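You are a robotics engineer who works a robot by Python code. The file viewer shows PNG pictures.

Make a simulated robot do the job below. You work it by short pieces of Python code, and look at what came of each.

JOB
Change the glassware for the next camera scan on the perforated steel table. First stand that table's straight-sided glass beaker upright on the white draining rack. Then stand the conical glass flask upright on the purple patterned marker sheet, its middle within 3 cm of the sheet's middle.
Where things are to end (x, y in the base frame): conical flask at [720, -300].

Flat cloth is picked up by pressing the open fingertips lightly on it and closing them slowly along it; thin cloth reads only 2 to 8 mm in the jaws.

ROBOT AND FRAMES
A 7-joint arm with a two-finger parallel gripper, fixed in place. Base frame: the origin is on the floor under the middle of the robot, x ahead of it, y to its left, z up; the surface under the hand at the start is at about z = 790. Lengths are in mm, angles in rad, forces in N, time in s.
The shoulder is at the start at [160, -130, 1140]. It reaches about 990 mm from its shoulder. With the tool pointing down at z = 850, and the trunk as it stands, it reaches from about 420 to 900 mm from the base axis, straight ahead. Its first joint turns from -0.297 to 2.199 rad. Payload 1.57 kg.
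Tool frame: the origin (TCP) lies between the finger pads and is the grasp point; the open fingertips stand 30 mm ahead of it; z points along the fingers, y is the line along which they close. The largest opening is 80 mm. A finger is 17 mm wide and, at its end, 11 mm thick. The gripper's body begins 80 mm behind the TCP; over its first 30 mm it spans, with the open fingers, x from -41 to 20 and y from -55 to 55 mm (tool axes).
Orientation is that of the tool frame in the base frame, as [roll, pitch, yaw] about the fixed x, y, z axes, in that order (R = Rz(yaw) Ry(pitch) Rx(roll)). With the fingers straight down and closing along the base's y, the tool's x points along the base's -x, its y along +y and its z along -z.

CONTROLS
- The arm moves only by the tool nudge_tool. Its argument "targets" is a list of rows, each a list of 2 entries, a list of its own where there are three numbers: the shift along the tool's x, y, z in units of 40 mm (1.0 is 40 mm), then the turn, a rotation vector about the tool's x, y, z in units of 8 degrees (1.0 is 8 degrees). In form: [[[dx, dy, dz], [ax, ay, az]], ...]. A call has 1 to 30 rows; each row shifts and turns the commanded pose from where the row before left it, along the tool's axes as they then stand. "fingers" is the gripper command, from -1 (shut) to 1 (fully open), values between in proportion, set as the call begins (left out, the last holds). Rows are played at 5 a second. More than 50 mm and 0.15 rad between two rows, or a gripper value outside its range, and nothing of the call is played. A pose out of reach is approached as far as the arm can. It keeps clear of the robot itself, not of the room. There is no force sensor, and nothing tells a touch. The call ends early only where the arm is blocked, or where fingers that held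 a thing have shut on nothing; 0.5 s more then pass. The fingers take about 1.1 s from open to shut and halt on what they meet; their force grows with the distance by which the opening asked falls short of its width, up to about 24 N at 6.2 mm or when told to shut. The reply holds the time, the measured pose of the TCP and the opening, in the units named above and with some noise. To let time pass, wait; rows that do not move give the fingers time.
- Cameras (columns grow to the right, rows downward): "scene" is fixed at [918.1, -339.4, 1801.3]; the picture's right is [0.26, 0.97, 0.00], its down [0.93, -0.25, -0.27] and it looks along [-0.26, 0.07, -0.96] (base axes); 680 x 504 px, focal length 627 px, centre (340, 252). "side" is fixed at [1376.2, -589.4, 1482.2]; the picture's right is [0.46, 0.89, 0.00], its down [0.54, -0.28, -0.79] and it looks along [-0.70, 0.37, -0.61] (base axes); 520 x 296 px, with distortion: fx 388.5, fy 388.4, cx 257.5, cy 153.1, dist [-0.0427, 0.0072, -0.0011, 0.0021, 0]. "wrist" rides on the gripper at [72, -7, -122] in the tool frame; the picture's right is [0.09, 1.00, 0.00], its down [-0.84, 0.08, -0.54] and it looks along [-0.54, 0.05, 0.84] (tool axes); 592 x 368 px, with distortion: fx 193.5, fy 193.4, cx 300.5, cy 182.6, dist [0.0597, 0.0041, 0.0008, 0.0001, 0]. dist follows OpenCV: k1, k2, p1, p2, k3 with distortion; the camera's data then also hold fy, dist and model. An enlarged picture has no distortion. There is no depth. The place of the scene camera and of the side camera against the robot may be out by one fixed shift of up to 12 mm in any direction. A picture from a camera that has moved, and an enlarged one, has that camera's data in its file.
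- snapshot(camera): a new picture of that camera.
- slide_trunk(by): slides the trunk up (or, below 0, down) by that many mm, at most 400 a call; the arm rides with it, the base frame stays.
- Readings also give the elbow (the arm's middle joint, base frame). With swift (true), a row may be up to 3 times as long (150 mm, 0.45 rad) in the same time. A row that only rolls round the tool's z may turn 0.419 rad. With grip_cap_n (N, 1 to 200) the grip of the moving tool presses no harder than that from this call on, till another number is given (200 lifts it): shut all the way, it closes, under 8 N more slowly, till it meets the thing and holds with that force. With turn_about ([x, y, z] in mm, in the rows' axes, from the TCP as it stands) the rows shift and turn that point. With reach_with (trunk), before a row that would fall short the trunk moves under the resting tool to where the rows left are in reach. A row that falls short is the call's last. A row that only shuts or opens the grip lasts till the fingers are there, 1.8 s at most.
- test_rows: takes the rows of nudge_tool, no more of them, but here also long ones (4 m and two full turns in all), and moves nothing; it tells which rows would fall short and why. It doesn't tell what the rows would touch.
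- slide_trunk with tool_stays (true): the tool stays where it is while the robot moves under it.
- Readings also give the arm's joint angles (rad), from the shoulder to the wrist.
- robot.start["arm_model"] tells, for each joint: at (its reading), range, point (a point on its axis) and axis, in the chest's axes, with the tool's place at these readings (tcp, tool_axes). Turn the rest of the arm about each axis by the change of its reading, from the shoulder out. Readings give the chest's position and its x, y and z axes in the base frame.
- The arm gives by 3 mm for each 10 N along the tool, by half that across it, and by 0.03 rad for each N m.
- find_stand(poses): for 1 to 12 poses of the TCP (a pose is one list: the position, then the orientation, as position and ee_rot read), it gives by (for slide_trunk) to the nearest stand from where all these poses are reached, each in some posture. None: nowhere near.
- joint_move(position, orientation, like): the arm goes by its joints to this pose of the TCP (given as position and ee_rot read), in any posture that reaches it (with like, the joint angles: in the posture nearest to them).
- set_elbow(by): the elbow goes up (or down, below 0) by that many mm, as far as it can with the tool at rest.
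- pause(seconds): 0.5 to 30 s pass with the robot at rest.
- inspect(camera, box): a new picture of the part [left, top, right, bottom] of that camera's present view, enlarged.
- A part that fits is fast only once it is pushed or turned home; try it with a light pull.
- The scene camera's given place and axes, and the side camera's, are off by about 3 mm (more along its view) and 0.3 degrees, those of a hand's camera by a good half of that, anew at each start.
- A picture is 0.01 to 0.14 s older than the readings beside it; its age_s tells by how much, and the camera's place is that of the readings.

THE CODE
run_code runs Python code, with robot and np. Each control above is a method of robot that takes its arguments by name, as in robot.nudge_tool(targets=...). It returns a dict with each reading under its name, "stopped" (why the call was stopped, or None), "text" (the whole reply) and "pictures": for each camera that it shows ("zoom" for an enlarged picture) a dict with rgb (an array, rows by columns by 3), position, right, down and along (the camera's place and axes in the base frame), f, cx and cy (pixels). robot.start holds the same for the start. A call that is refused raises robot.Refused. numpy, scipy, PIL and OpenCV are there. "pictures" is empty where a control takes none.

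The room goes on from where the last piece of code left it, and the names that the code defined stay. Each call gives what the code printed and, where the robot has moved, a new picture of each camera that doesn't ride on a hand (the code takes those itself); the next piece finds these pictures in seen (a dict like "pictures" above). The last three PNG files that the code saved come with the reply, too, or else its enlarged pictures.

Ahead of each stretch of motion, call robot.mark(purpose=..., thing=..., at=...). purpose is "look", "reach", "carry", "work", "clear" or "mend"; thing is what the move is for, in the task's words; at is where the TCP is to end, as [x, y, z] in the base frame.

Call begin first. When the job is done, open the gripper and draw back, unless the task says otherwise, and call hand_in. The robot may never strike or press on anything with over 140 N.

Request:
begin()

```text
The code runs in /workdir/runs/start0.
clock: 0.0
position: [708.6, -35.1, 1083.6]
ee_rot: [3.14, 0.0, 3.141]
width: 80.0
joint angles: [-0.222, 0.525, -0.072, 1.62, 0.042, 0.998, 0.136]
elbow: [390.6, -80.1, 1470.8]
trunk travel left (down, up): [-715.0, 75.0]
chest position: [160.7, 0.0, 1139.3]
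chest axes: [[1.0, 0.0, -0.0006], [0.0, 1.0, -0.0003], [0.0006, 0.0003, 1.0]]
at 0 s; pictures: scene, side
```

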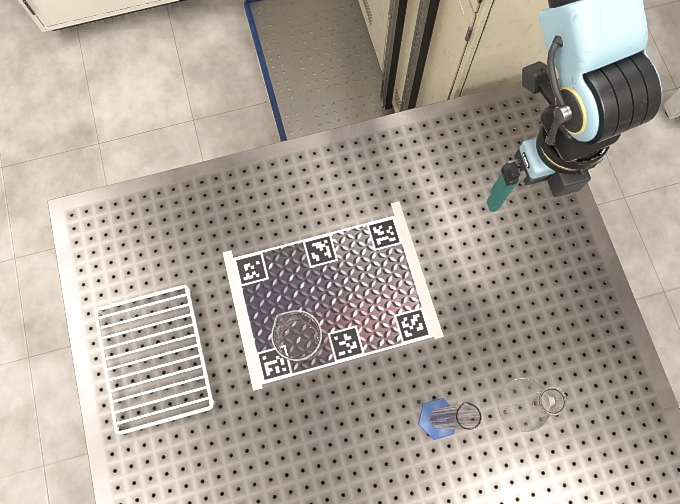

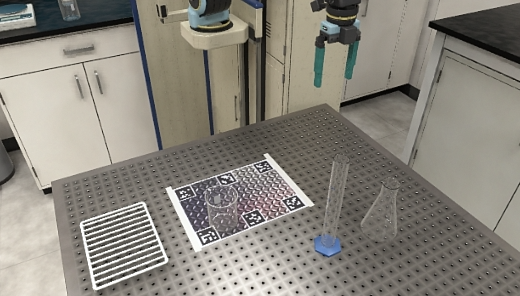

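```python
from PIL import Image
import json
print({k:v for k,v in robot.start.items() if k!='pictures'})
for k,p in robot.start['pictures'].items():
    print(k,{a:b for a,b in p.items() if a!='rgb'})
Z={}
def insp(name,cam,box):
    r=robot.inspect(camera=cam,box=box)
    p=r['pictures']['zoom']; Z[name]=p
    Image.fromarray(p['rgb']).save(name+'.png')
    print(name,p['rgb'].shape,{a:b for a,b in p.items() if a!='rgb'})
    return p
insp('sc_b','scene',[245,285,355,385])
insp('sd_b','side',[185,170,265,250])
insp('sc_f','scene',[480,355,590,455])
```

```text
{'stopped': None, 'text': 'clock: 0.0\nposition: [708.6, -35.1, 1083.6]\nee_rot: [3.14, 0.0, 3.141]\nwidth: 80.0\njoint angles: [-0.222, 0.525, -0.072, 1.62, 0.042, 0.998, 0.136]\nelbow: [390.6, -80.1, 1470.8]\ntrunk travel left (down, up): [-715.0, 75.0]\nchest position: [160.7, 0.0, 1139.3]\nchest axes: [[1.0, 0.0, -0.0006], [0.0, 1.0, -0.0003], [0.0006, 0.0003, 1.0]]', 'clock': 0.0, 'position': [708.6, -35.1, 1083.6], 'ee_rot': [3.14, 0.0, 3.141], 'width': 80.0, 'joint angles': [-0.222, 0.525, -0.072, 1.62, 0.042, 0.998, 0.136], 'elbow': [390.6, -80.1, 1470.8], 'trunk travel left (down, up)': [-715.0, 75.0], 'chest position': [160.7, 0.0, 1139.3], 'chest axes': [[1.0, 0.0, -0.0006], [0.0, 1.0, -0.0003], [0.0006, 0.0003, 1.0]], 'arm_model': {'at': [-0.22218, 0.52517, -0.07226, 1.61984, 0.04276, 0.99815, 0.13666], 'range': [[-0.2618, 2.16421], [-0.31416, 2.70526], [-2.56563, 2.56563], [0.03491, 2.56563], [-2.86234, 2.86234], [-2.00713, 2.00713], [-3.00197, 3.00197]], 'point': [[-0.6, -130.3, -99.6], [-0.7, -130.3, 0.4], [58.4, -117.0, 105.0], [229.6, -81.3, 329.6], [345.5, -63.7, 300.5], [547.9, -36.0, 169.1], [547.9, -36.0, 99.1]], 'axis': [[0.0006, 0.0003, -1.0], [-0.2203, 0.9754, 0.0002], [0.4885, 0.1102, 0.8656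], [-0.1587, 0.9867, -0.036], [0.8331, 0.1142, -0.5413], [-0.1359, 0.9907, -0.0001], [0.0007, 0.0, -1.0]], 'slides': [False, False, False, False, False, False, False], 'tcp': [548.0, -36.0, -55.9], 'tool_axes': [[-1.0, 0.0003, -0.0007], [0.0003, 1.0, 0.0], [0.0007, 0.0, -1.0]]}}
scene {'position': array([ 918.1, -339.4, 1801.3]), 'right': array([0.2618, 0.9651, 0.    ]), 'down': array([ 0.9296, -0.2522, -0.2689]), 'along': array([-0.2595,  0.0704, -0.9632]), 'f': 627.0, 'cx': 340.0, 'cy': 252.0, 'age_s': 0.113}
wrist {'position': array([ 638. ,  -42.2, 1204.8]), 'right': array([-9.160e-02,  9.958e-01, -6.000e-04]), 'down': array([0.8369, 0.0774, 0.5417]), 'along': array([ 0.5395,  0.0492, -0.8405]), 'f': 193.5, 'cx': 300.5, 'cy': 182.6, 'fy': 193.4, 'dist': array([0.0597, 0.0041, 0.0008, 0.0001, 0.    ]), 'model': 'radial', 'age_s': 0.032}
side {'position': array([1376.2, -589.4, 1482.2]), 'right': array([0.4616, 0.8871, 0.    ]), 'down': array([ 0.5395, -0.2807, -0.7938]), 'along': array([-0.7042,  0.3664, -0.6082]), 'f': 388.5, 'cx': 257.5, 'cy': 153.1, 'fy': 388.4, 'dist': array([-0.0427,  0.0072, -0.0011,  0.0021,  0.    ]), 'model': 'radial', 'age_s': 0.093}
sc_b (504, 680, 3) {'position': array([ 918.1, -339.4, 1801.3]), 'right': array([0.2618, 0.9651, 0.    ]), 'down': array([ 0.9296, -0.2522, -0.2689]), 'along': array([-0.2595,  0.0704, -0.9632]), 'f': 3160.1, 'cx': 541.6, 'cy': -166.3, 'age_s': 0.113}
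sd_b (295, 520, 3) {'position': array([1376.2, -589.4, 1482.2]), 'right': array([0.4616, 0.8871, 0.    ]), 'down': array([ 0.5395, -0.2807, -0.7938]), 'along': array([-0.7042,  0.3664, -0.6082]), 'f': 1423.3, 'cx': 379.7, 'cy': -62.0, 'age_s': 0.093}
sc_f (504, 680, 3) {'position': array([ 918.1, -339.4, 1801.3]), 'right': array([0.2618, 0.9651, 0.    ]), 'down': array([ 0.9296, -0.2522, -0.2689]), 'along': array([-0.2595,  0.0704, -0.9632]), 'f': 3160.1, 'cx': -642.8, 'cy': -519.1, 'age_s': 0.113}
at 0 s; pictures: sc_b.png, sd_b.png, sc_f.png
```

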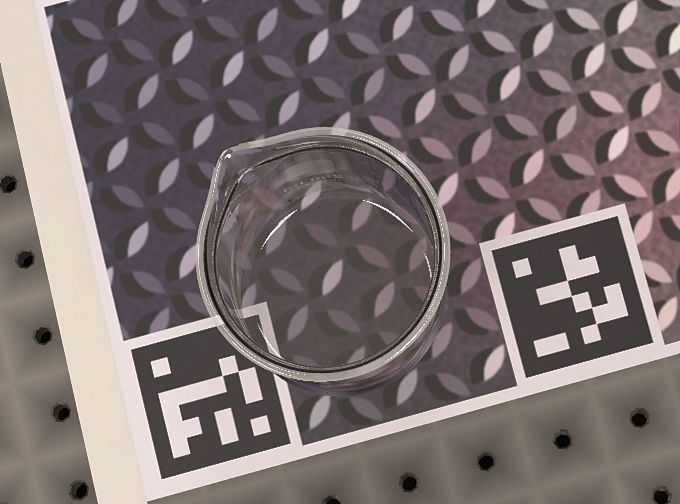

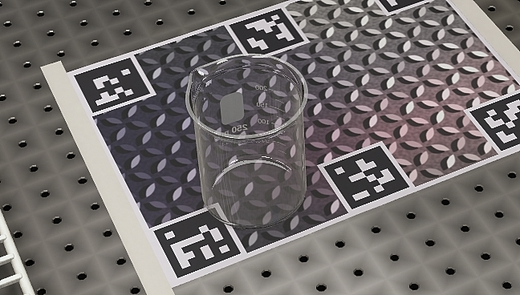

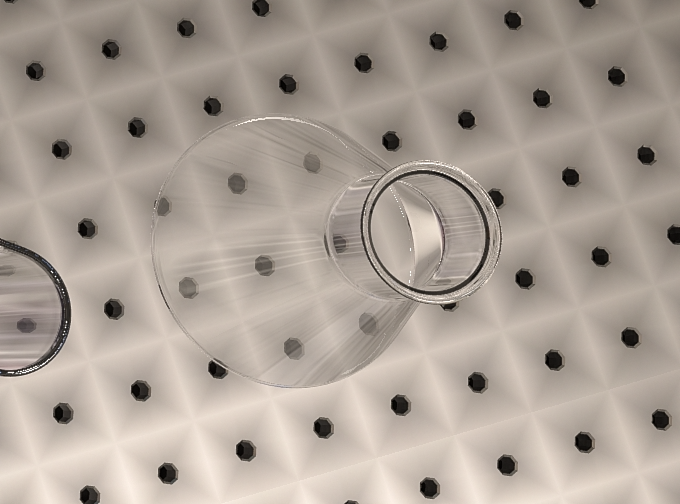

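```python
insp('sd_f','side',[305,145,425,265])
insp('sc_r','scene',[80,275,230,445])
insp('sd_r','side',[70,190,180,296])
```

```text
sd_f (295, 520, 3) {'position': array([1376.2, -589.4, 1482.2]), 'right': array([0.4616, 0.8871, 0.    ]), 'down': array([ 0.5395, -0.2807, -0.7938]), 'along': array([-0.7042,  0.3664, -0.6082]), 'f': 945.8, 'cx': -3.6, 'cy': 19.6, 'age_s': 0.093}
sc_r (504, 680, 3) {'position': array([ 918.1, -339.4, 1801.3]), 'right': array([0.2618, 0.9651, 0.    ]), 'down': array([ 0.9296, -0.2522, -0.2689]), 'along': array([-0.2595,  0.0704, -0.9632]), 'f': 1858.9, 'cx': 888.5, 'cy': -68.2, 'age_s': 0.113}
sd_r (295, 520, 3) {'position': array([1376.2, -589.4, 1482.2]), 'right': array([0.4616, 0.8871, 0.    ]), 'down': array([ 0.5395, -0.2807, -0.7938]), 'along': array([-0.7042,  0.3664, -0.6082]), 'f': 1054.8, 'cx': 625.2, 'cy': -100.6, 'age_s': 0.093}
at 0 s; pictures: sd_f.png, sc_r.png, sd_r.png
```

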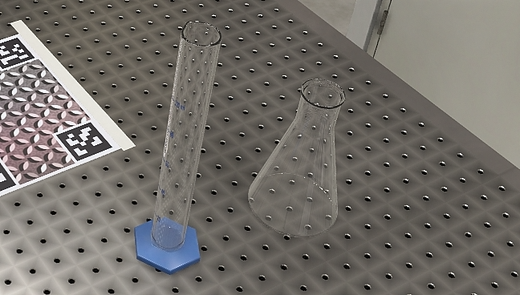

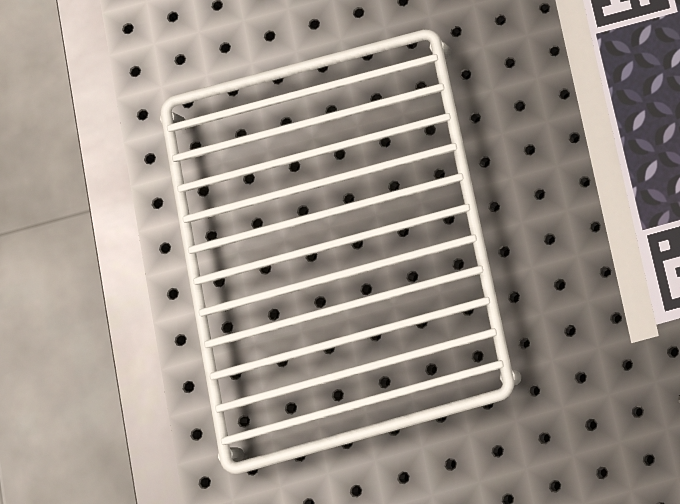

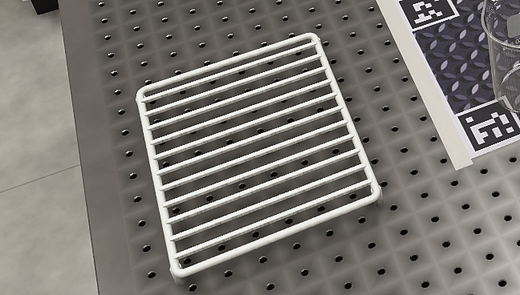

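```python
insp('sc_s','scene',[210,190,455,400])
insp('sd_s','side',[155,140,325,260])
w=robot.snapshot(camera='wrist')['pictures']['wrist']; Z['w0']=w
Image.fromarray(w['rgb']).resize((1184,736),Image.LANCZOS).save('w0.png')
```

```text
sc_s (504, 680, 3) {'position': array([ 918.1, -339.4, 1801.3]), 'right': array([0.2618, 0.9651, 0.    ]), 'down': array([ 0.9296, -0.2522, -0.2689]), 'along': array([-0.2595,  0.0704, -0.9632]), 'f': 1504.8, 'cx': 358.0, 'cy': 148.8, 'age_s': 0.113}
sd_s (295, 520, 3) {'position': array([1376.2, -589.4, 1482.2]), 'right': array([0.4616, 0.8871, 0.    ]), 'down': array([ 0.5395, -0.2807, -0.7938]), 'along': array([-0.7042,  0.3664, -0.6082]), 'f': 948.5, 'cx': 303.4, 'cy': 32.0, 'age_s': 0.093}
at 0 s; pictures: sc_s.png, sd_s.png, w0.png
```

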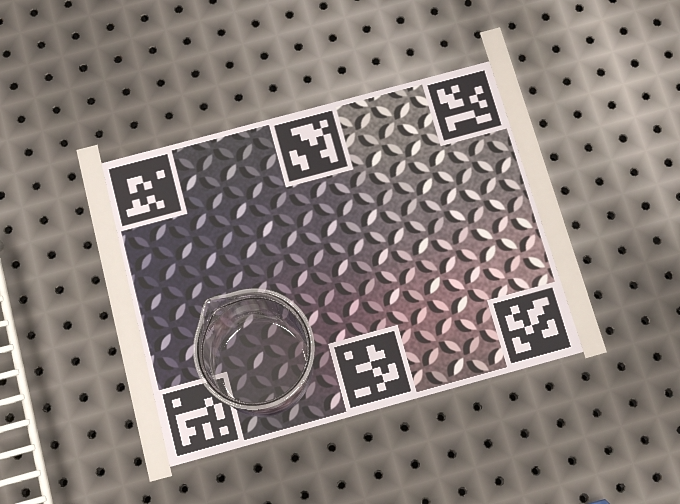

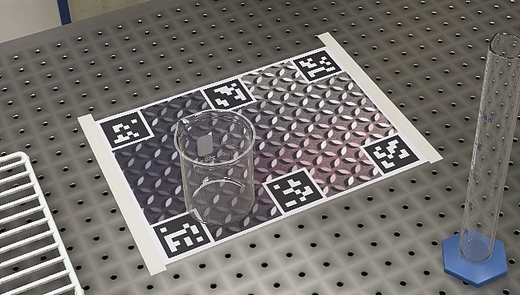

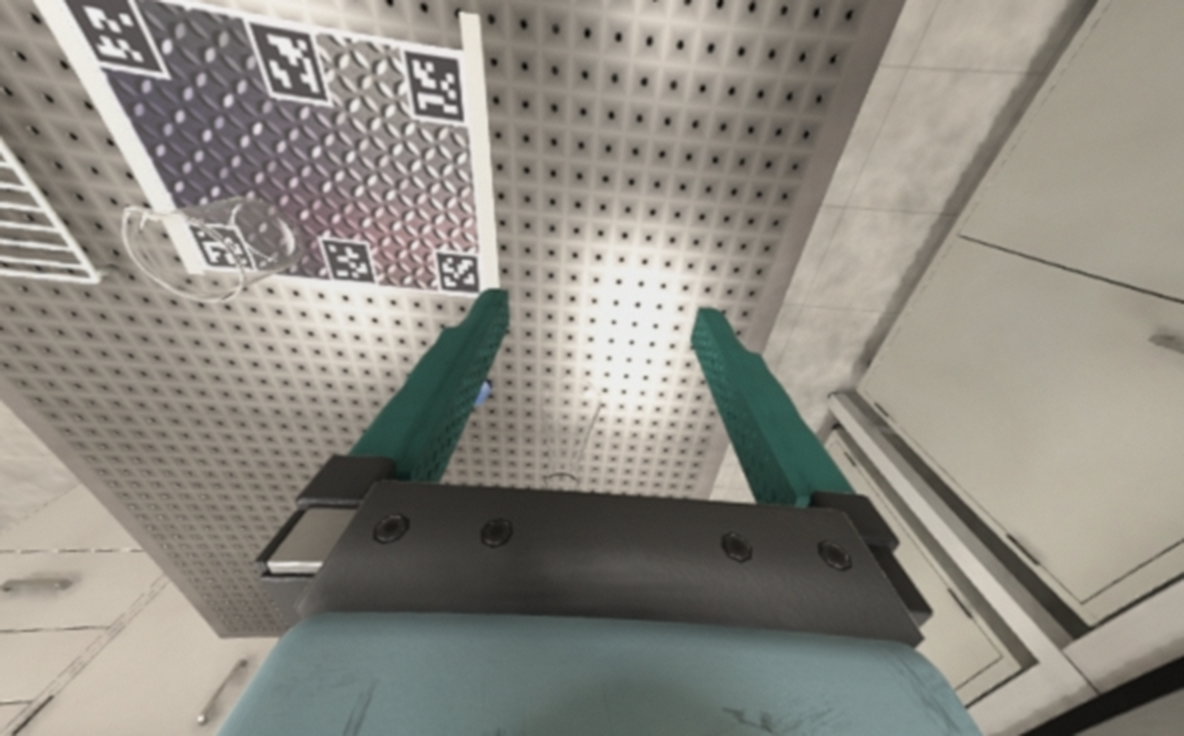

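```python
import cv2
from scipy.optimize import least_squares
from scipy.spatial.transform import Rotation as Rot
np.set_printoptions(precision=2,suppress=True)
def KD(p):
    K=np.array([[p['f'],0,p['cx']],[0,p.get('fy',p['f']),p['cy']],[0,0,1.]])
    return K,np.array(p.get('dist',np.zeros(5)),float)
def Rc(p): return np.array([p['right'],p['down'],p['along']],float)
def ray(p,u,v):
    K,D=KD(p)
    xy=cv2.undistortPointsIter(np.array([[[u,v]]],float),K,D,None,None,(3,100,1e-9))[0,0]
    d=Rc(p).T@np.array([xy[0],xy[1],1.]); return np.array(p['position'],float),d/np.linalg.norm(d)
def onz(p,u,v,z):
    o,d=ray(p,u,v); return o+d*(z-o[2])/d[2]
def proj(p,X):
    X=np.atleast_2d(np.array(X,float)); K,D=KD(p)
    c=(X-p['position'])@Rc(p).T
    return cv2.projectPoints(c,np.zeros(3),np.zeros(3),K,D)[0][:,0]
def tri(*obs):
    A=np.zeros((3,3));b=np.zeros(3);rs=[]
    for p,u,v in obs:
        o,d=ray(p,u,v);M=np.eye(3)-np.outer(d,d);A+=M;b+=M@o;rs.append((M,o))
    X=np.linalg.solve(A,b); return X,[round(float(np.linalg.norm(M@(X-o))),1) for M,o in rs]
# tape corners
for a,b,c in [((78,150),(78,118),None),((499,29),(328,33),(479,13)),((606,352),(442,159),None),((151,481),(151,275),None)]:
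    print(tri((Z['sc_s'],*a),(Z['sd_s'],*b)), onz(Z['sc_s'],*a,790), onz(Z['sd_s'],*b,790))
    if c: print('  wrist',onz(Z['w0'],c[0]/2-.25,c[1]/2-.25,790))
# marker centres
for a,b,c in [((144,191),(125,130),(122,35)),((310,148),(227,94),(289,64)),((465,105),(316,66),(434,87)),((531,326),(390,153),(458,270)),((372,367),(292,192),(348,260)),((199,420),(183,236),(220,246))]:
    print(tri((Z['sc_s'],*a),(Z['sd_s'],*b)), onz(Z['sc_s'],*a,790), onz(Z['sd_s'],*b,790),onz(Z['w0'],c[0]/2-.25,c[1]/2-.25,790))
print('beaker rim',tri((Z['sc_b'],324,254),(Z['sd_b'],247,96)))
print('flask rim',tri((Z['sc_f'],431,232),(Z['sd_f'],323,93)))
print('cyl rim',tri((robot.start['pictures']['scene'],468,416),(Z['sd_f'],201,33)))
for a,b in [((168,106),(140,94)),((436,36),(315,36)),((509,393),(377,196)),((229,469),(177,274))]:
    print('rack',tri((Z['sc_r'],*a),(Z['sd_r'],*b)))
```

```text
(array([ 593.73, -455.46,  786.03]), [0.8, 0.8]) [ 595.35 -454.22  790.  ] [ 597.7  -456.96  790.  ]
(array([ 584.81, -144.22,  785.36]), [0.0, 0.0]) [ 586.32 -145.14  790.  ] [ 590.1  -147.16  790.  ]
  wrist [ 587.67 -142.78  790.  ]
(array([ 825.37, -141.22,  784.66]), [0.7, 0.7]) [ 826.2 -141.7  790. ] [ 829.3  -145.26  790.  ]
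(array([ 827.9 , -457.86,  786.2 ]), [1.4, 1.4]) [ 828.8  -456.13  790.  ] [ 830.2 -459.8  790. ]
(array([ 634.88, -417.06,  786.11]), [0.4, 0.4]) [ 636.13 -416.41  790.  ] [ 638.81 -418.36  790.  ] [ 638.3  -409.94  790.  ]
(array([ 635.82, -298.44,  789.65]), [0.9, 0.9]) [ 636.31 -297.66  790.  ] [ 635.73 -299.35  790.  ] [ 637.21 -297.09  790.  ]
(array([ 632.17, -184.54,  783.78]), [1.2, 1.2]) [ 634.47 -184.47  790.  ] [ 638.25 -189.16  790.  ] [ 637.04 -185.17  790.  ]
(array([ 795.45, -185.51,  787.23]), [0.8, 0.8]) [ 796.18 -185.24  790.  ] [ 797.41 -187.83  790.  ] [ 794.99 -184.98  790.  ]
(array([ 793.06, -297.14,  781.97]), [1.4, 1.4]) [ 794.72 -296.2   790.  ] [ 799.07 -301.75  790.  ] [ 796.14 -297.37  790.  ]
(array([ 798.09, -416.61,  786.01]), [0.1, 0.1]) [ 798.52 -416.4   790.  ] [ 801.45 -417.51  790.  ] [ 795.75 -415.99  790.  ]
beaker rim (array([ 774.68, -367.6 ,  872.43]), [0.8, 0.8])
flask rim (array([960.94, -52.02, 929.19]), [0.1, 0.1])
cyl rim (array([ 945.75, -189.89, 1035.45]), [0.3, 0.3])
rack (array([ 640.61, -672.08,  801.79]), [1.7, 1.7])
rack (array([ 641.1 , -522.56,  803.02]), [0.9, 0.9])
rack (array([ 837.89, -523.92,  804.3 ]), [1.4, 1.4])
rack (array([ 837.36, -671.61,  804.27]), [1.8, 1.8])
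at 0 s; pictures: none, as the robot has not moved
```

```python
insp('sc_g','scene',[470,130,590,220])
insp('sd_g','side',[295,15,385,95])
def draw(p,name,pts=[],curves=[],s=2):
    im=cv2.resize(np.ascontiguousarray(p['rgb']),None,fx=s,fy=s,interpolation=cv2.INTER_CUBIC)
    for X in pts:
        for q in proj(p,X):
            cv2.circle(im,tuple(np.round(((q+.5)*s-.5)*16).astype(int)),24,(255,0,0),-1,cv2.LINE_AA,4)
    for C in curves:
        q=proj(p,C); cv2.polylines(im,[np.round(((q+.5)*s-.5)*16).astype(np.int32)],True,(255,0,0),1,cv2.LINE_AA,4)
    Image.fromarray(im).save(name+'.png')
def Rof(e): return Rot.from_euler('xyz',e).as_matrix()
P0=np.array(robot.start['position']);R0=Rof(robot.start['ee_rot'])
def tips(P,R,w=80):
    return [np.array([P+R@np.array([x,s*y,30]) for x,y in [(-8.5,w/2),(8.5,w/2),(8.5,w/2+11),(-8.5,w/2+11)]]) for s in (1,-1)]
draw(Z['sc_g'],'a',curves=tips(P0,R0));draw(Z['sd_g'],'b',curves=tips(P0,R0));
insp('w_g','wrist',[200,120,400,250])
draw(Z['w_g'],'c',curves=tips(P0,R0))
draw(Z['sc_g'],'a',curves=tips(P0,R0));draw(Z['sd_g'],'b',curves=tips(P0,R0));
```

```text
sc_g (504, 680, 3) {'position': array([ 918.1, -339.4, 1801.3]), 'right': array([0.26, 0.97, 0.  ]), 'down': array([ 0.93, -0.25, -0.27]), 'along': array([-0.26,  0.07, -0.96]), 'f': 3511.3, 'cx': -724.0, 'cy': 683.2, 'age_s': 0.113}
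sd_g (295, 520, 3) {'position': array([1376.2, -589.4, 1482.2]), 'right': array([0.46, 0.89, 0.  ]), 'down': array([ 0.54, -0.28, -0.79]), 'along': array([-0.7 ,  0.37, -0.61]), 'f': 1417.2, 'cx': -42.5, 'cy': 507.1, 'age_s': 0.093}
w_g (373, 592, 3) {'position': array([ 638. ,  -42.2, 1204.8]), 'right': array([-0.09,  1.  , -0.  ]), 'down': array([0.84, 0.08, 0.54]), 'along': array([ 0.54,  0.05, -0.84]), 'f': 558.7, 'cx': 297.4, 'cy': 179.8, 'age_s': 0.032}
at 0 s; pictures: c.png, a.png, b.png
```

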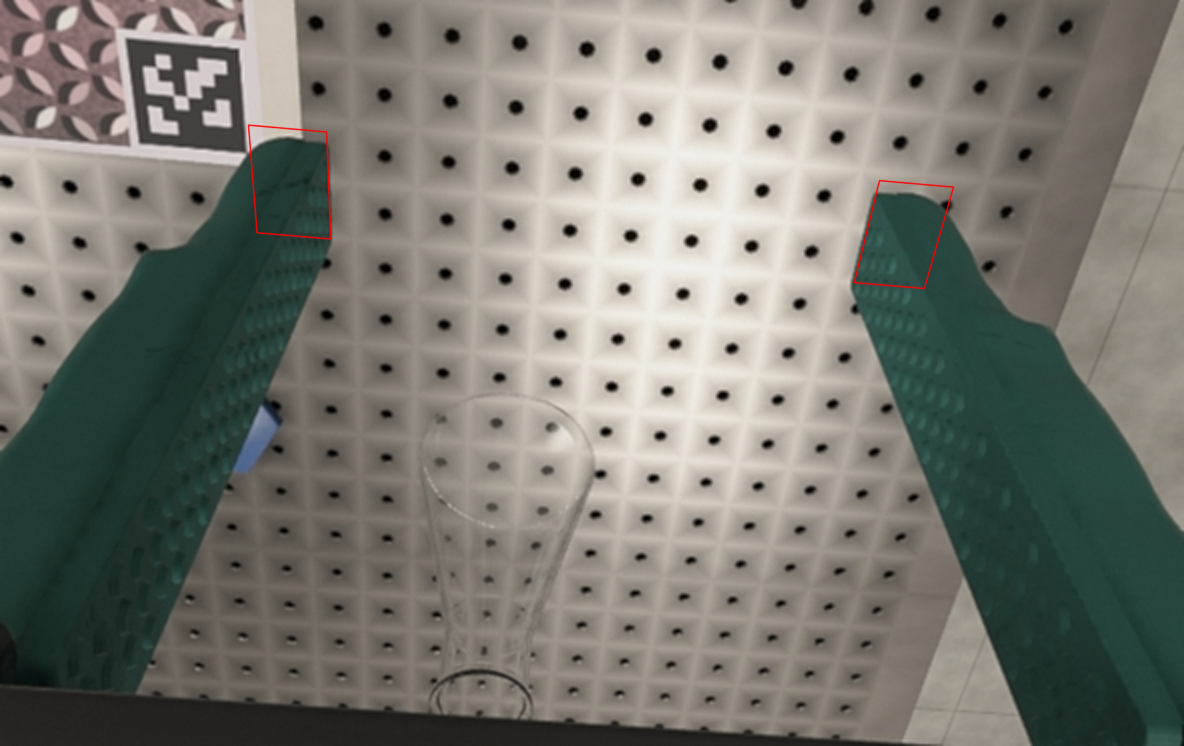

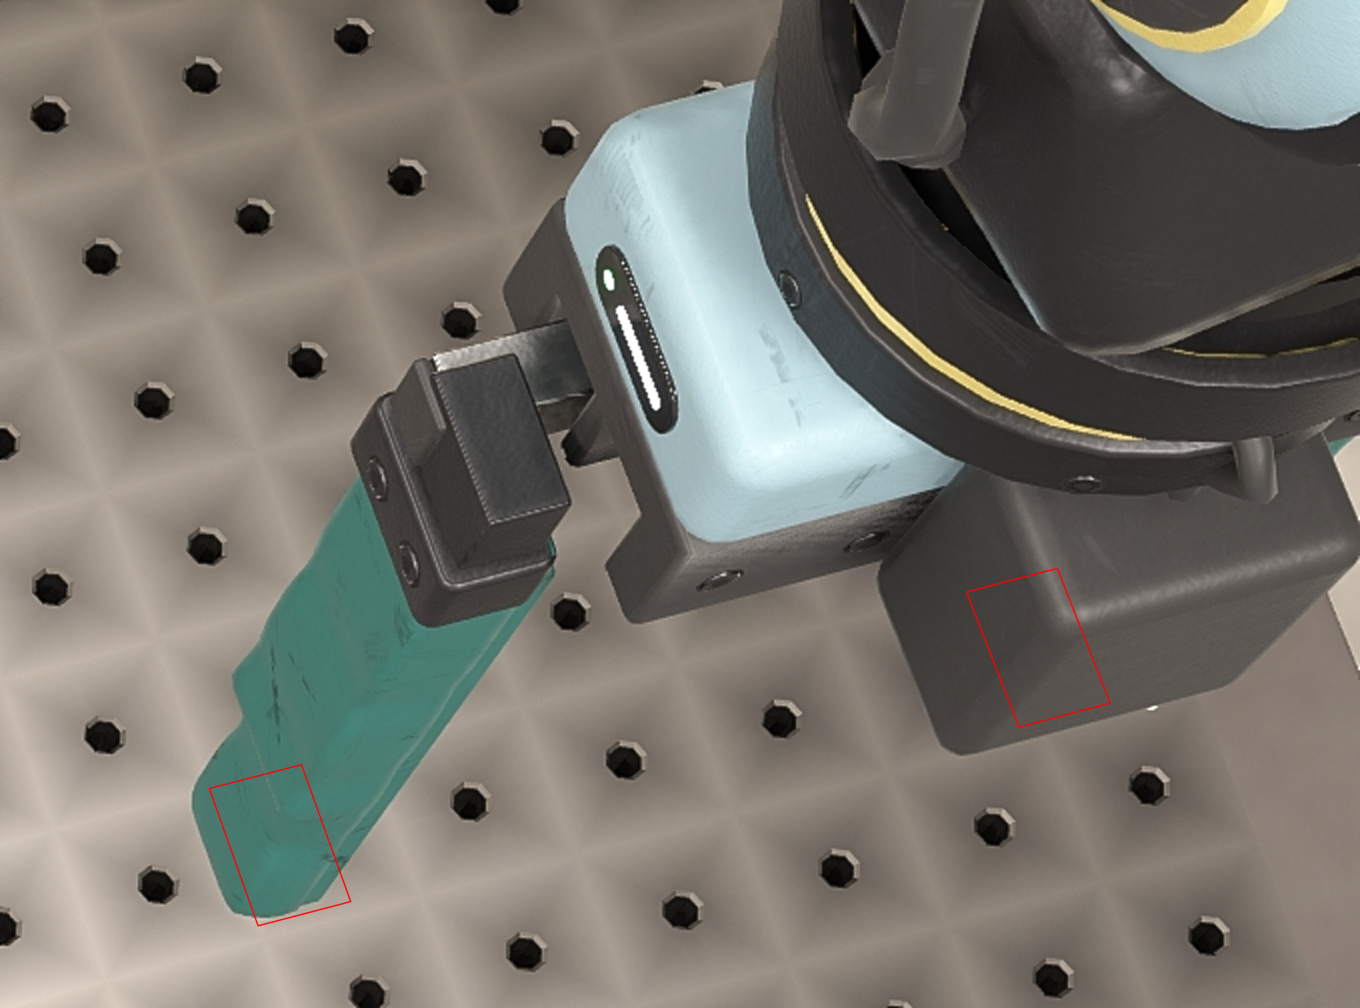

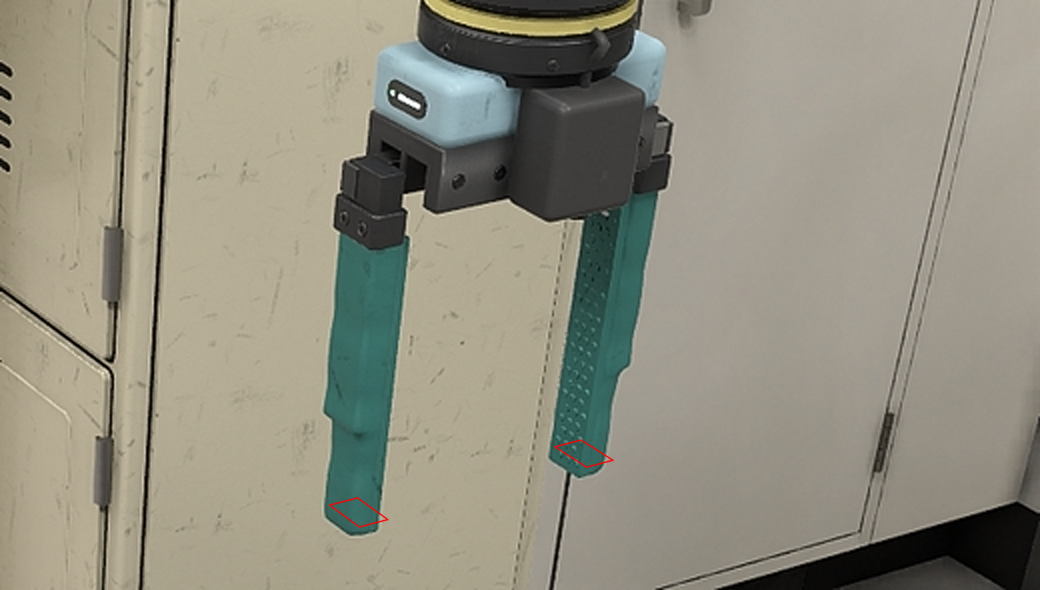

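```python
def zoom_at(cam,X,half):
    p=robot.snapshot(camera=cam)['pictures'][cam]
    u,v=proj(p,X)[0];H,W=p['rgb'].shape[:2]
    box=[int(max(0,u-half)),int(max(0,v-half)),int(min(W,u+half)),int(min(H,v+half))]
    q=robot.inspect(camera=cam,box=box)['pictures']['zoom'];q['cam']=cam
    return q
def rect(p,c,half=35,res=0.25,z=790):
    g=np.arange(-half,half,res);X,Y=np.meshgrid(g+c[0],g+c[1],indexing='ij')
    q=proj(p,np.c_[X.ravel(),Y.ravel(),np.full(X.size,z)]).reshape(*X.shape,2).astype(np.float32)
    return cv2.remap(np.ascontiguousarray(p['rgb']),q[...,0],q[...,1],cv2.INTER_CUBIC)
MC=[(637,-416),(637,-298),(636,-185),(796,-185),(796,-298),(798,-416)]
MZ={};rows=[]
for cam,h in (('scene',42),('side',25),('wrist',32)):
    row=[]
    for i,c in enumerate(MC):
        p=zoom_at(cam,[*c,790],h);MZ[cam,i]=p;row.append(rect(p,c))
    rows.append(np.hstack(row))
Image.fromarray(np.vstack(rows)).save('m.png')
```

```text
at 0 s; pictures: m.png
```

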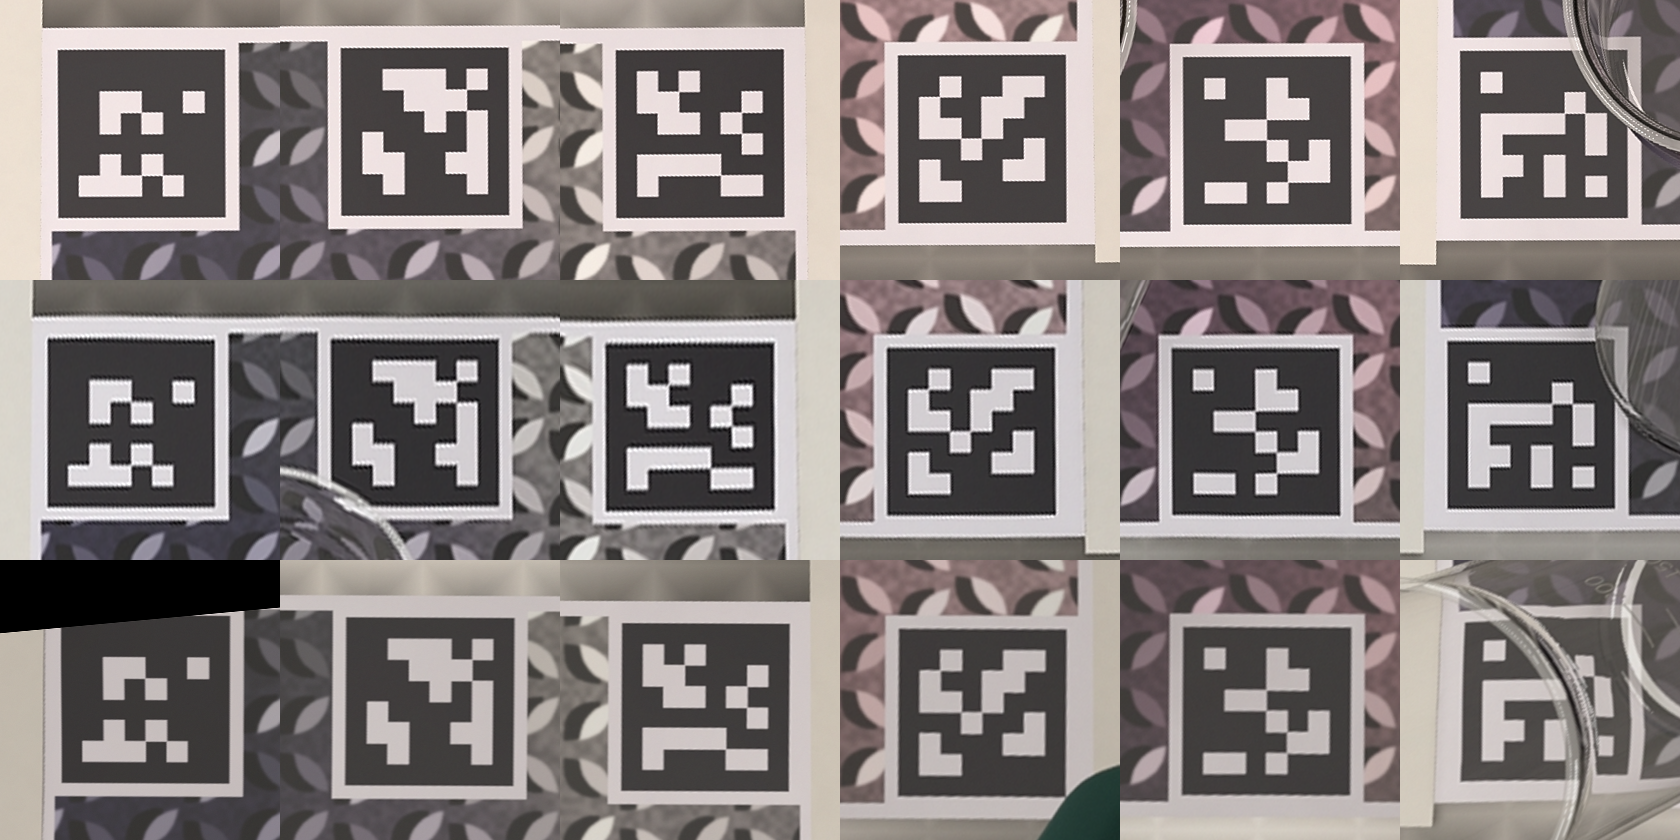

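```python
def gray(a): return cv2.cvtColor(a,cv2.COLOR_RGB2GRAY).astype(np.float32)
TP={i:gray(rect(MZ['scene',i],c))[45:235,45:235] for i,c in enumerate(MC)}
def mobs(p,i):
    g=gray(rect(p,MC[i]));r=cv2.matchTemplate(g,TP[i],cv2.TM_CCOEFF_NORMED)
    a,b=np.unravel_index(r.argmax(),r.shape)
    X=np.array([MC[i][0]+(a-45)*.25,MC[i][1]+(b-45)*.25,790]);return proj(p,X)[0],X,r.max()
OB=[]
for (cam,i),p in MZ.items():
    uv,X,s=mobs(p,i);print(cam,i,X[:2]-MC[i],round(float(s),2))
    if s>.75: OB.append((cam,i,p,uv))
def corr(p,d):
    q=dict(p);R=Rot.from_rotvec(d[3:6]).as_matrix();q['position']=p['position']+d[:3]
    for k in('right','down','along'):q[k]=R@p[k]
    return q
tipL=P0+R0@[0,-45.5,30];tipR=P0+R0@[0,45.5,30]
def res(x):
    D={'scene':x[0:6],'side':x[6:12],'wrist':x[12:18]};sh=x[18:21];z=x[21];M=x[22:].reshape(6,2)
    r=[]
    for cam,i,p,uv in OB: r+=list((onz(corr(p,D[cam]),*uv,z)[:2]-M[i])/.2)
    for c in('scene','side'): r+=list((D[c][:3]-sh)/2.5)+list(D[c][3:]/.004)
    r+=list(D['wrist'][:3]/1.2)+list(D['wrist'][3:]/.003)+list(sh/6)+[(z-790.4)/3]
    r+=list((proj(corr(Z['sd_g'],D['side']),tipL)[0]-[177,259])/2)
    r+=list((proj(corr(Z['sd_g'],D['side']),tipR)[0]-[289,230.5])/2)
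    r+=list((proj(corr(Z['sc_g'],D['scene']),tipL)[0]-[128,420])/6)
    return np.array(r)
s=least_squares(res,np.r_[np.zeros(21),790,np.ravel(MC)],x_scale='jac');x=s.x
DC={'scene':x[0:6],'side':x[6:12],'wrist':x[12:18]}
print({k:(v[:3],v[3:]*1000) for k,v in DC.items()},x[18:22],x[22:].reshape(6,2),x[22:].reshape(6,2).mean(0),s.cost)
C={k:corr(p,DC['scene' if k[:2]=='sc' else 'side' if k[:2]=='sd' else 'wrist']) for k,p in Z.items()}
print('beaker rim',tri((C['sc_b'],324,254),(C['sd_b'],247,96)))
print('flask rim',tri((C['sc_f'],431,232),(C['sd_f'],323,93)))
for a,b in [((168,106),(140,94)),((436,36),(315,36)),((509,393),(377,196)),((229,469),(177,274))]:
    print('rack',tri((C['sc_r'],*a),(C['sd_r'],*b)))
def circ(c,r,n=60):
    t=np.linspace(0,2*np.pi,n,endpoint=False);return np.c_[c[0]+r*np.cos(t),c[1]+r*np.sin(t),np.full(n,c[2])]
B=tri((C['sc_b'],324,254),(C['sd_b'],247,96))[0]
C['sd_b2']=corr(zoom_at('side',[B[0],B[1],835],28),DC['side'])
C['w_b']=corr(zoom_at('wrist',[B[0],B[1],845],40),DC['wrist'])
for k,n in(('sc_b','a'),('sd_b2','b'),('w_b','c')): draw(C[k],n,curves=[circ(B,37),circ([B[0],B[1],796],34)])
```

```text
scene 0 [0. 0.] 1.0
scene 1 [0. 0.] 1.0
scene 2 [0. 0.] 1.0
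scene 3 [0. 0.] 1.0
scene 4 [0. 0.] 1.0
scene 5 [0. 0.] 1.0
side 0 [ 2.25 -2.5 ] 0.98
side 1 [ 2.75 -2.5 ] 0.93
side 2 [ 3.25 -2.5 ] 0.98
side 3 [ 3.25 -2.75] 0.99
side 4 [ 2.75 -2.75] 0.99
side 5 [ 2.5  -3.25] 0.95
wrist 0 [1.5 1. ] 0.86
wrist 1 [2.5  1.25] 0.98
wrist 2 [3.5  1.25] 0.98
wrist 3 [3.5 0. ] 0.97
wrist 4 [ 2.75 -0.25] 0.97
wrist 5 [1.25 0.5 ] 0.72
{'scene': (array([-1.54,  2.24,  1.41]), array([-2.  , -2.52, -4.05])), 'side': (array([-3.01,  2.58, -0.1 ]), array([ 0.95, -0.02, -1.45])), 'wrist': (array([-0.8 , -0.3 ,  0.48]), array([-0.01,  2.53,  3.09]))} [ -2.09   2.22   0.6  791.3 ] [[ 637.83 -414.58]
 [ 638.41 -296.65]
 [ 637.98 -183.8 ]
 [ 797.67 -184.36]
 [ 797.19 -297.27]
 [ 798.76 -415.4 ]] [ 717.97 -298.68] 4.137145581821803
beaker rim (array([ 776.24, -365.89,  877.19]), [0.0, 0.0])
flask rim (array([962.51, -53.19, 934.63]), [0.0, 0.0])
rack (array([ 641.46, -668.47,  806.  ]), [0.4, 0.4])
rack (array([ 642.7 , -519.6 ,  807.66]), [0.1, 0.1])
rack (array([ 838.87, -521.5 ,  809.88]), [0.3, 0.3])
rack (array([ 837.7 , -668.4 ,  809.42]), [0.3, 0.3])
at 0 s; pictures: a.png, b.png, c.png
```

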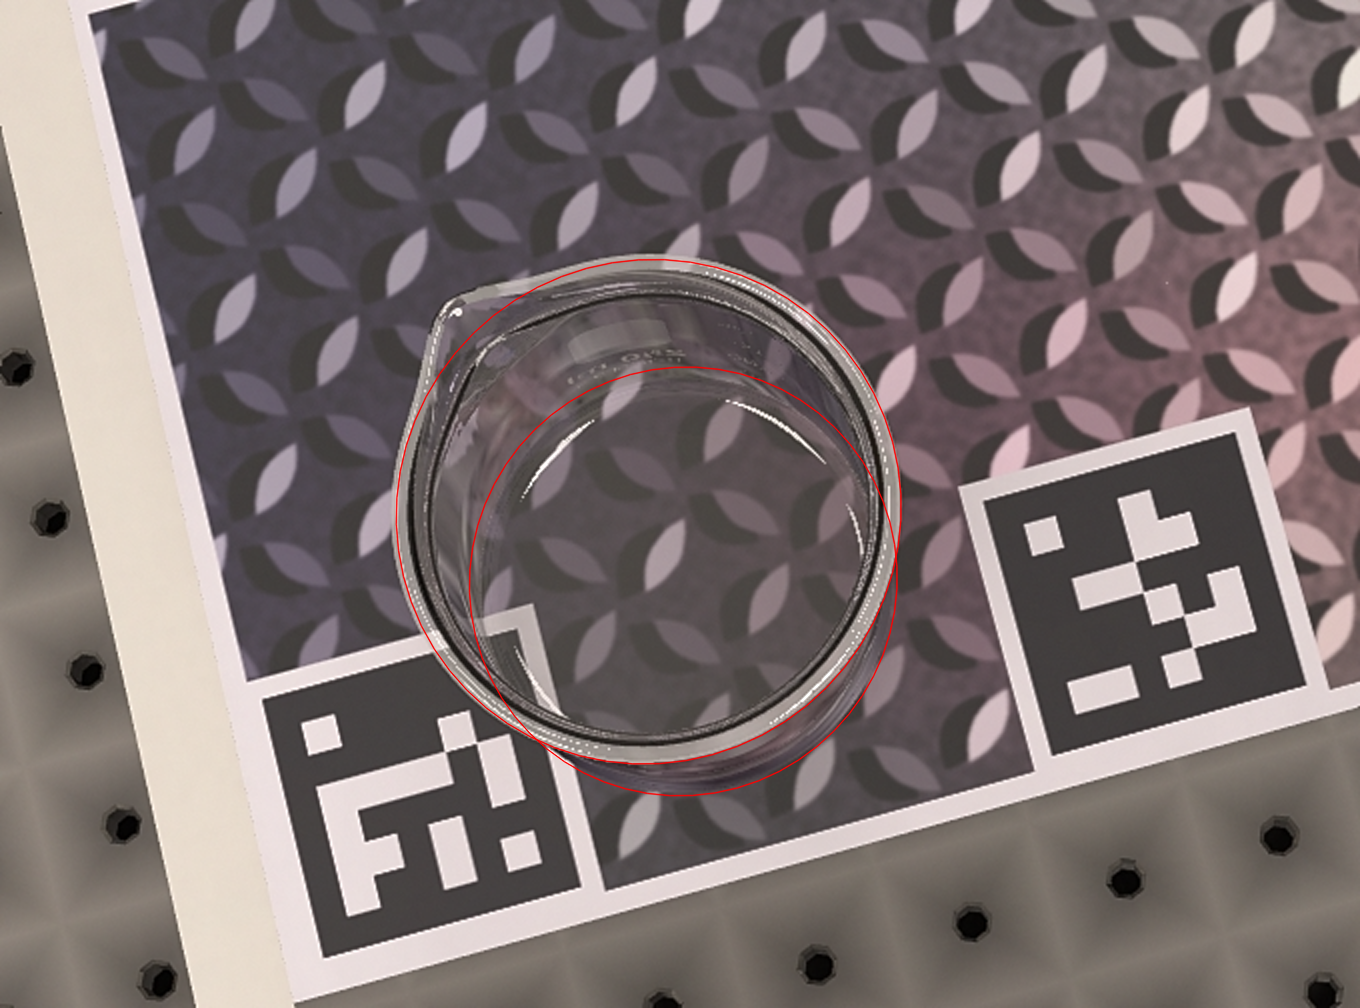

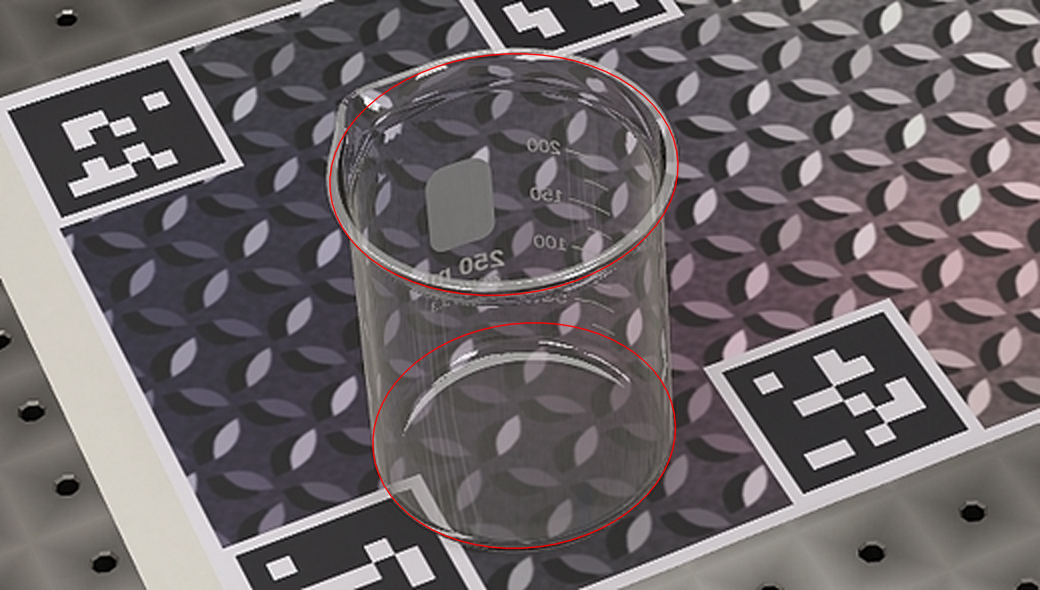

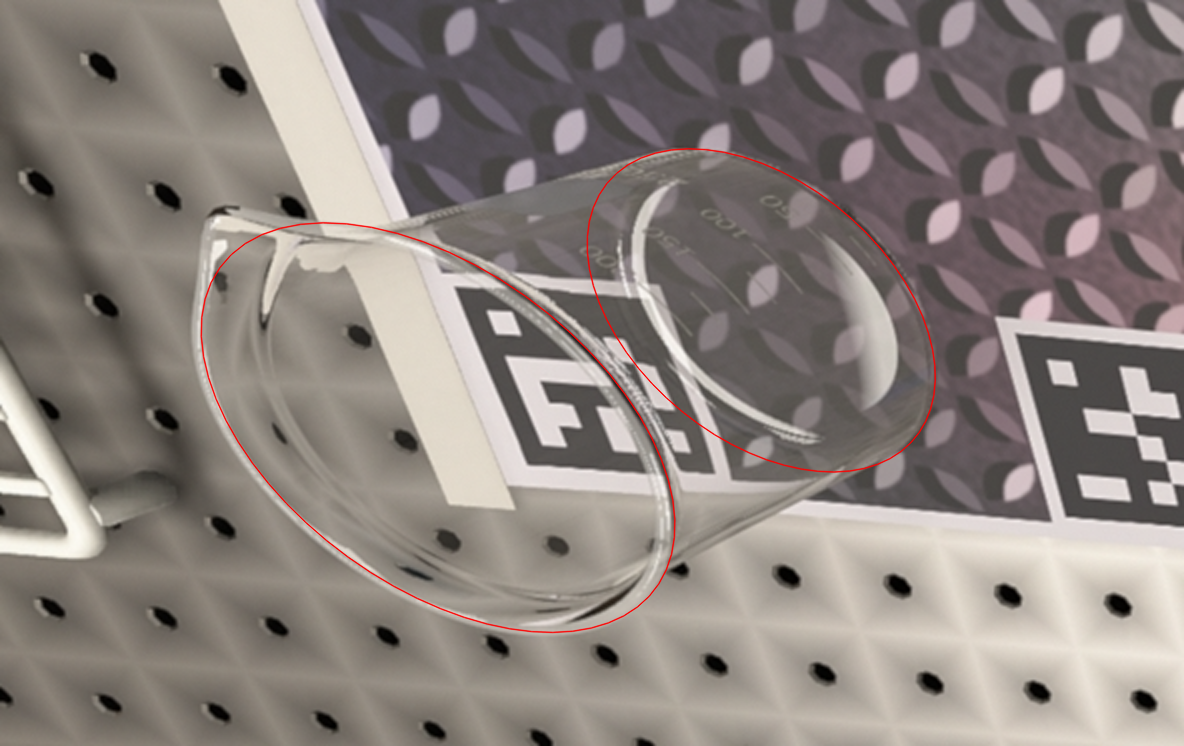

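```python
C['sc_r2']=corr(zoom_at('scene',[815,-540,808],42),DC['scene'])
C['sd_r2']=corr(zoom_at('side',[815,-540,808],25),DC['side'])
C['w_r2']=corr(zoom_at('wrist',[815,-540,808],31),DC['wrist'])
out=[]
for z in (808,812):
    out.append(np.hstack([rect(C[k],(812,-535),40,0.16,z) for k in('sc_r2','sd_r2','w_r2')]))
im=np.vstack(out).copy()
for i in range(0,1500,50): im[::4,i]=(255,0,0)
for i in range(0,1000,50): im[i,::4]=(255,0,0)
Image.fromarray(im).save('a.png')
F=np.array([962.5,-53.2,934.6])
C['sd_f2']=corr(zoom_at('side',[F[0],F[1],862],38),DC['side'])
cs=[circ(F,20),circ([F[0],F[1],900],17),circ([F[0],F[1],802],43)]
draw(C['sd_f2'],'b',curves=cs,s=3);draw(C['sc_f'],'c',curves=cs)
```

```text
at 0 s; pictures: a.png, b.png, c.png
```

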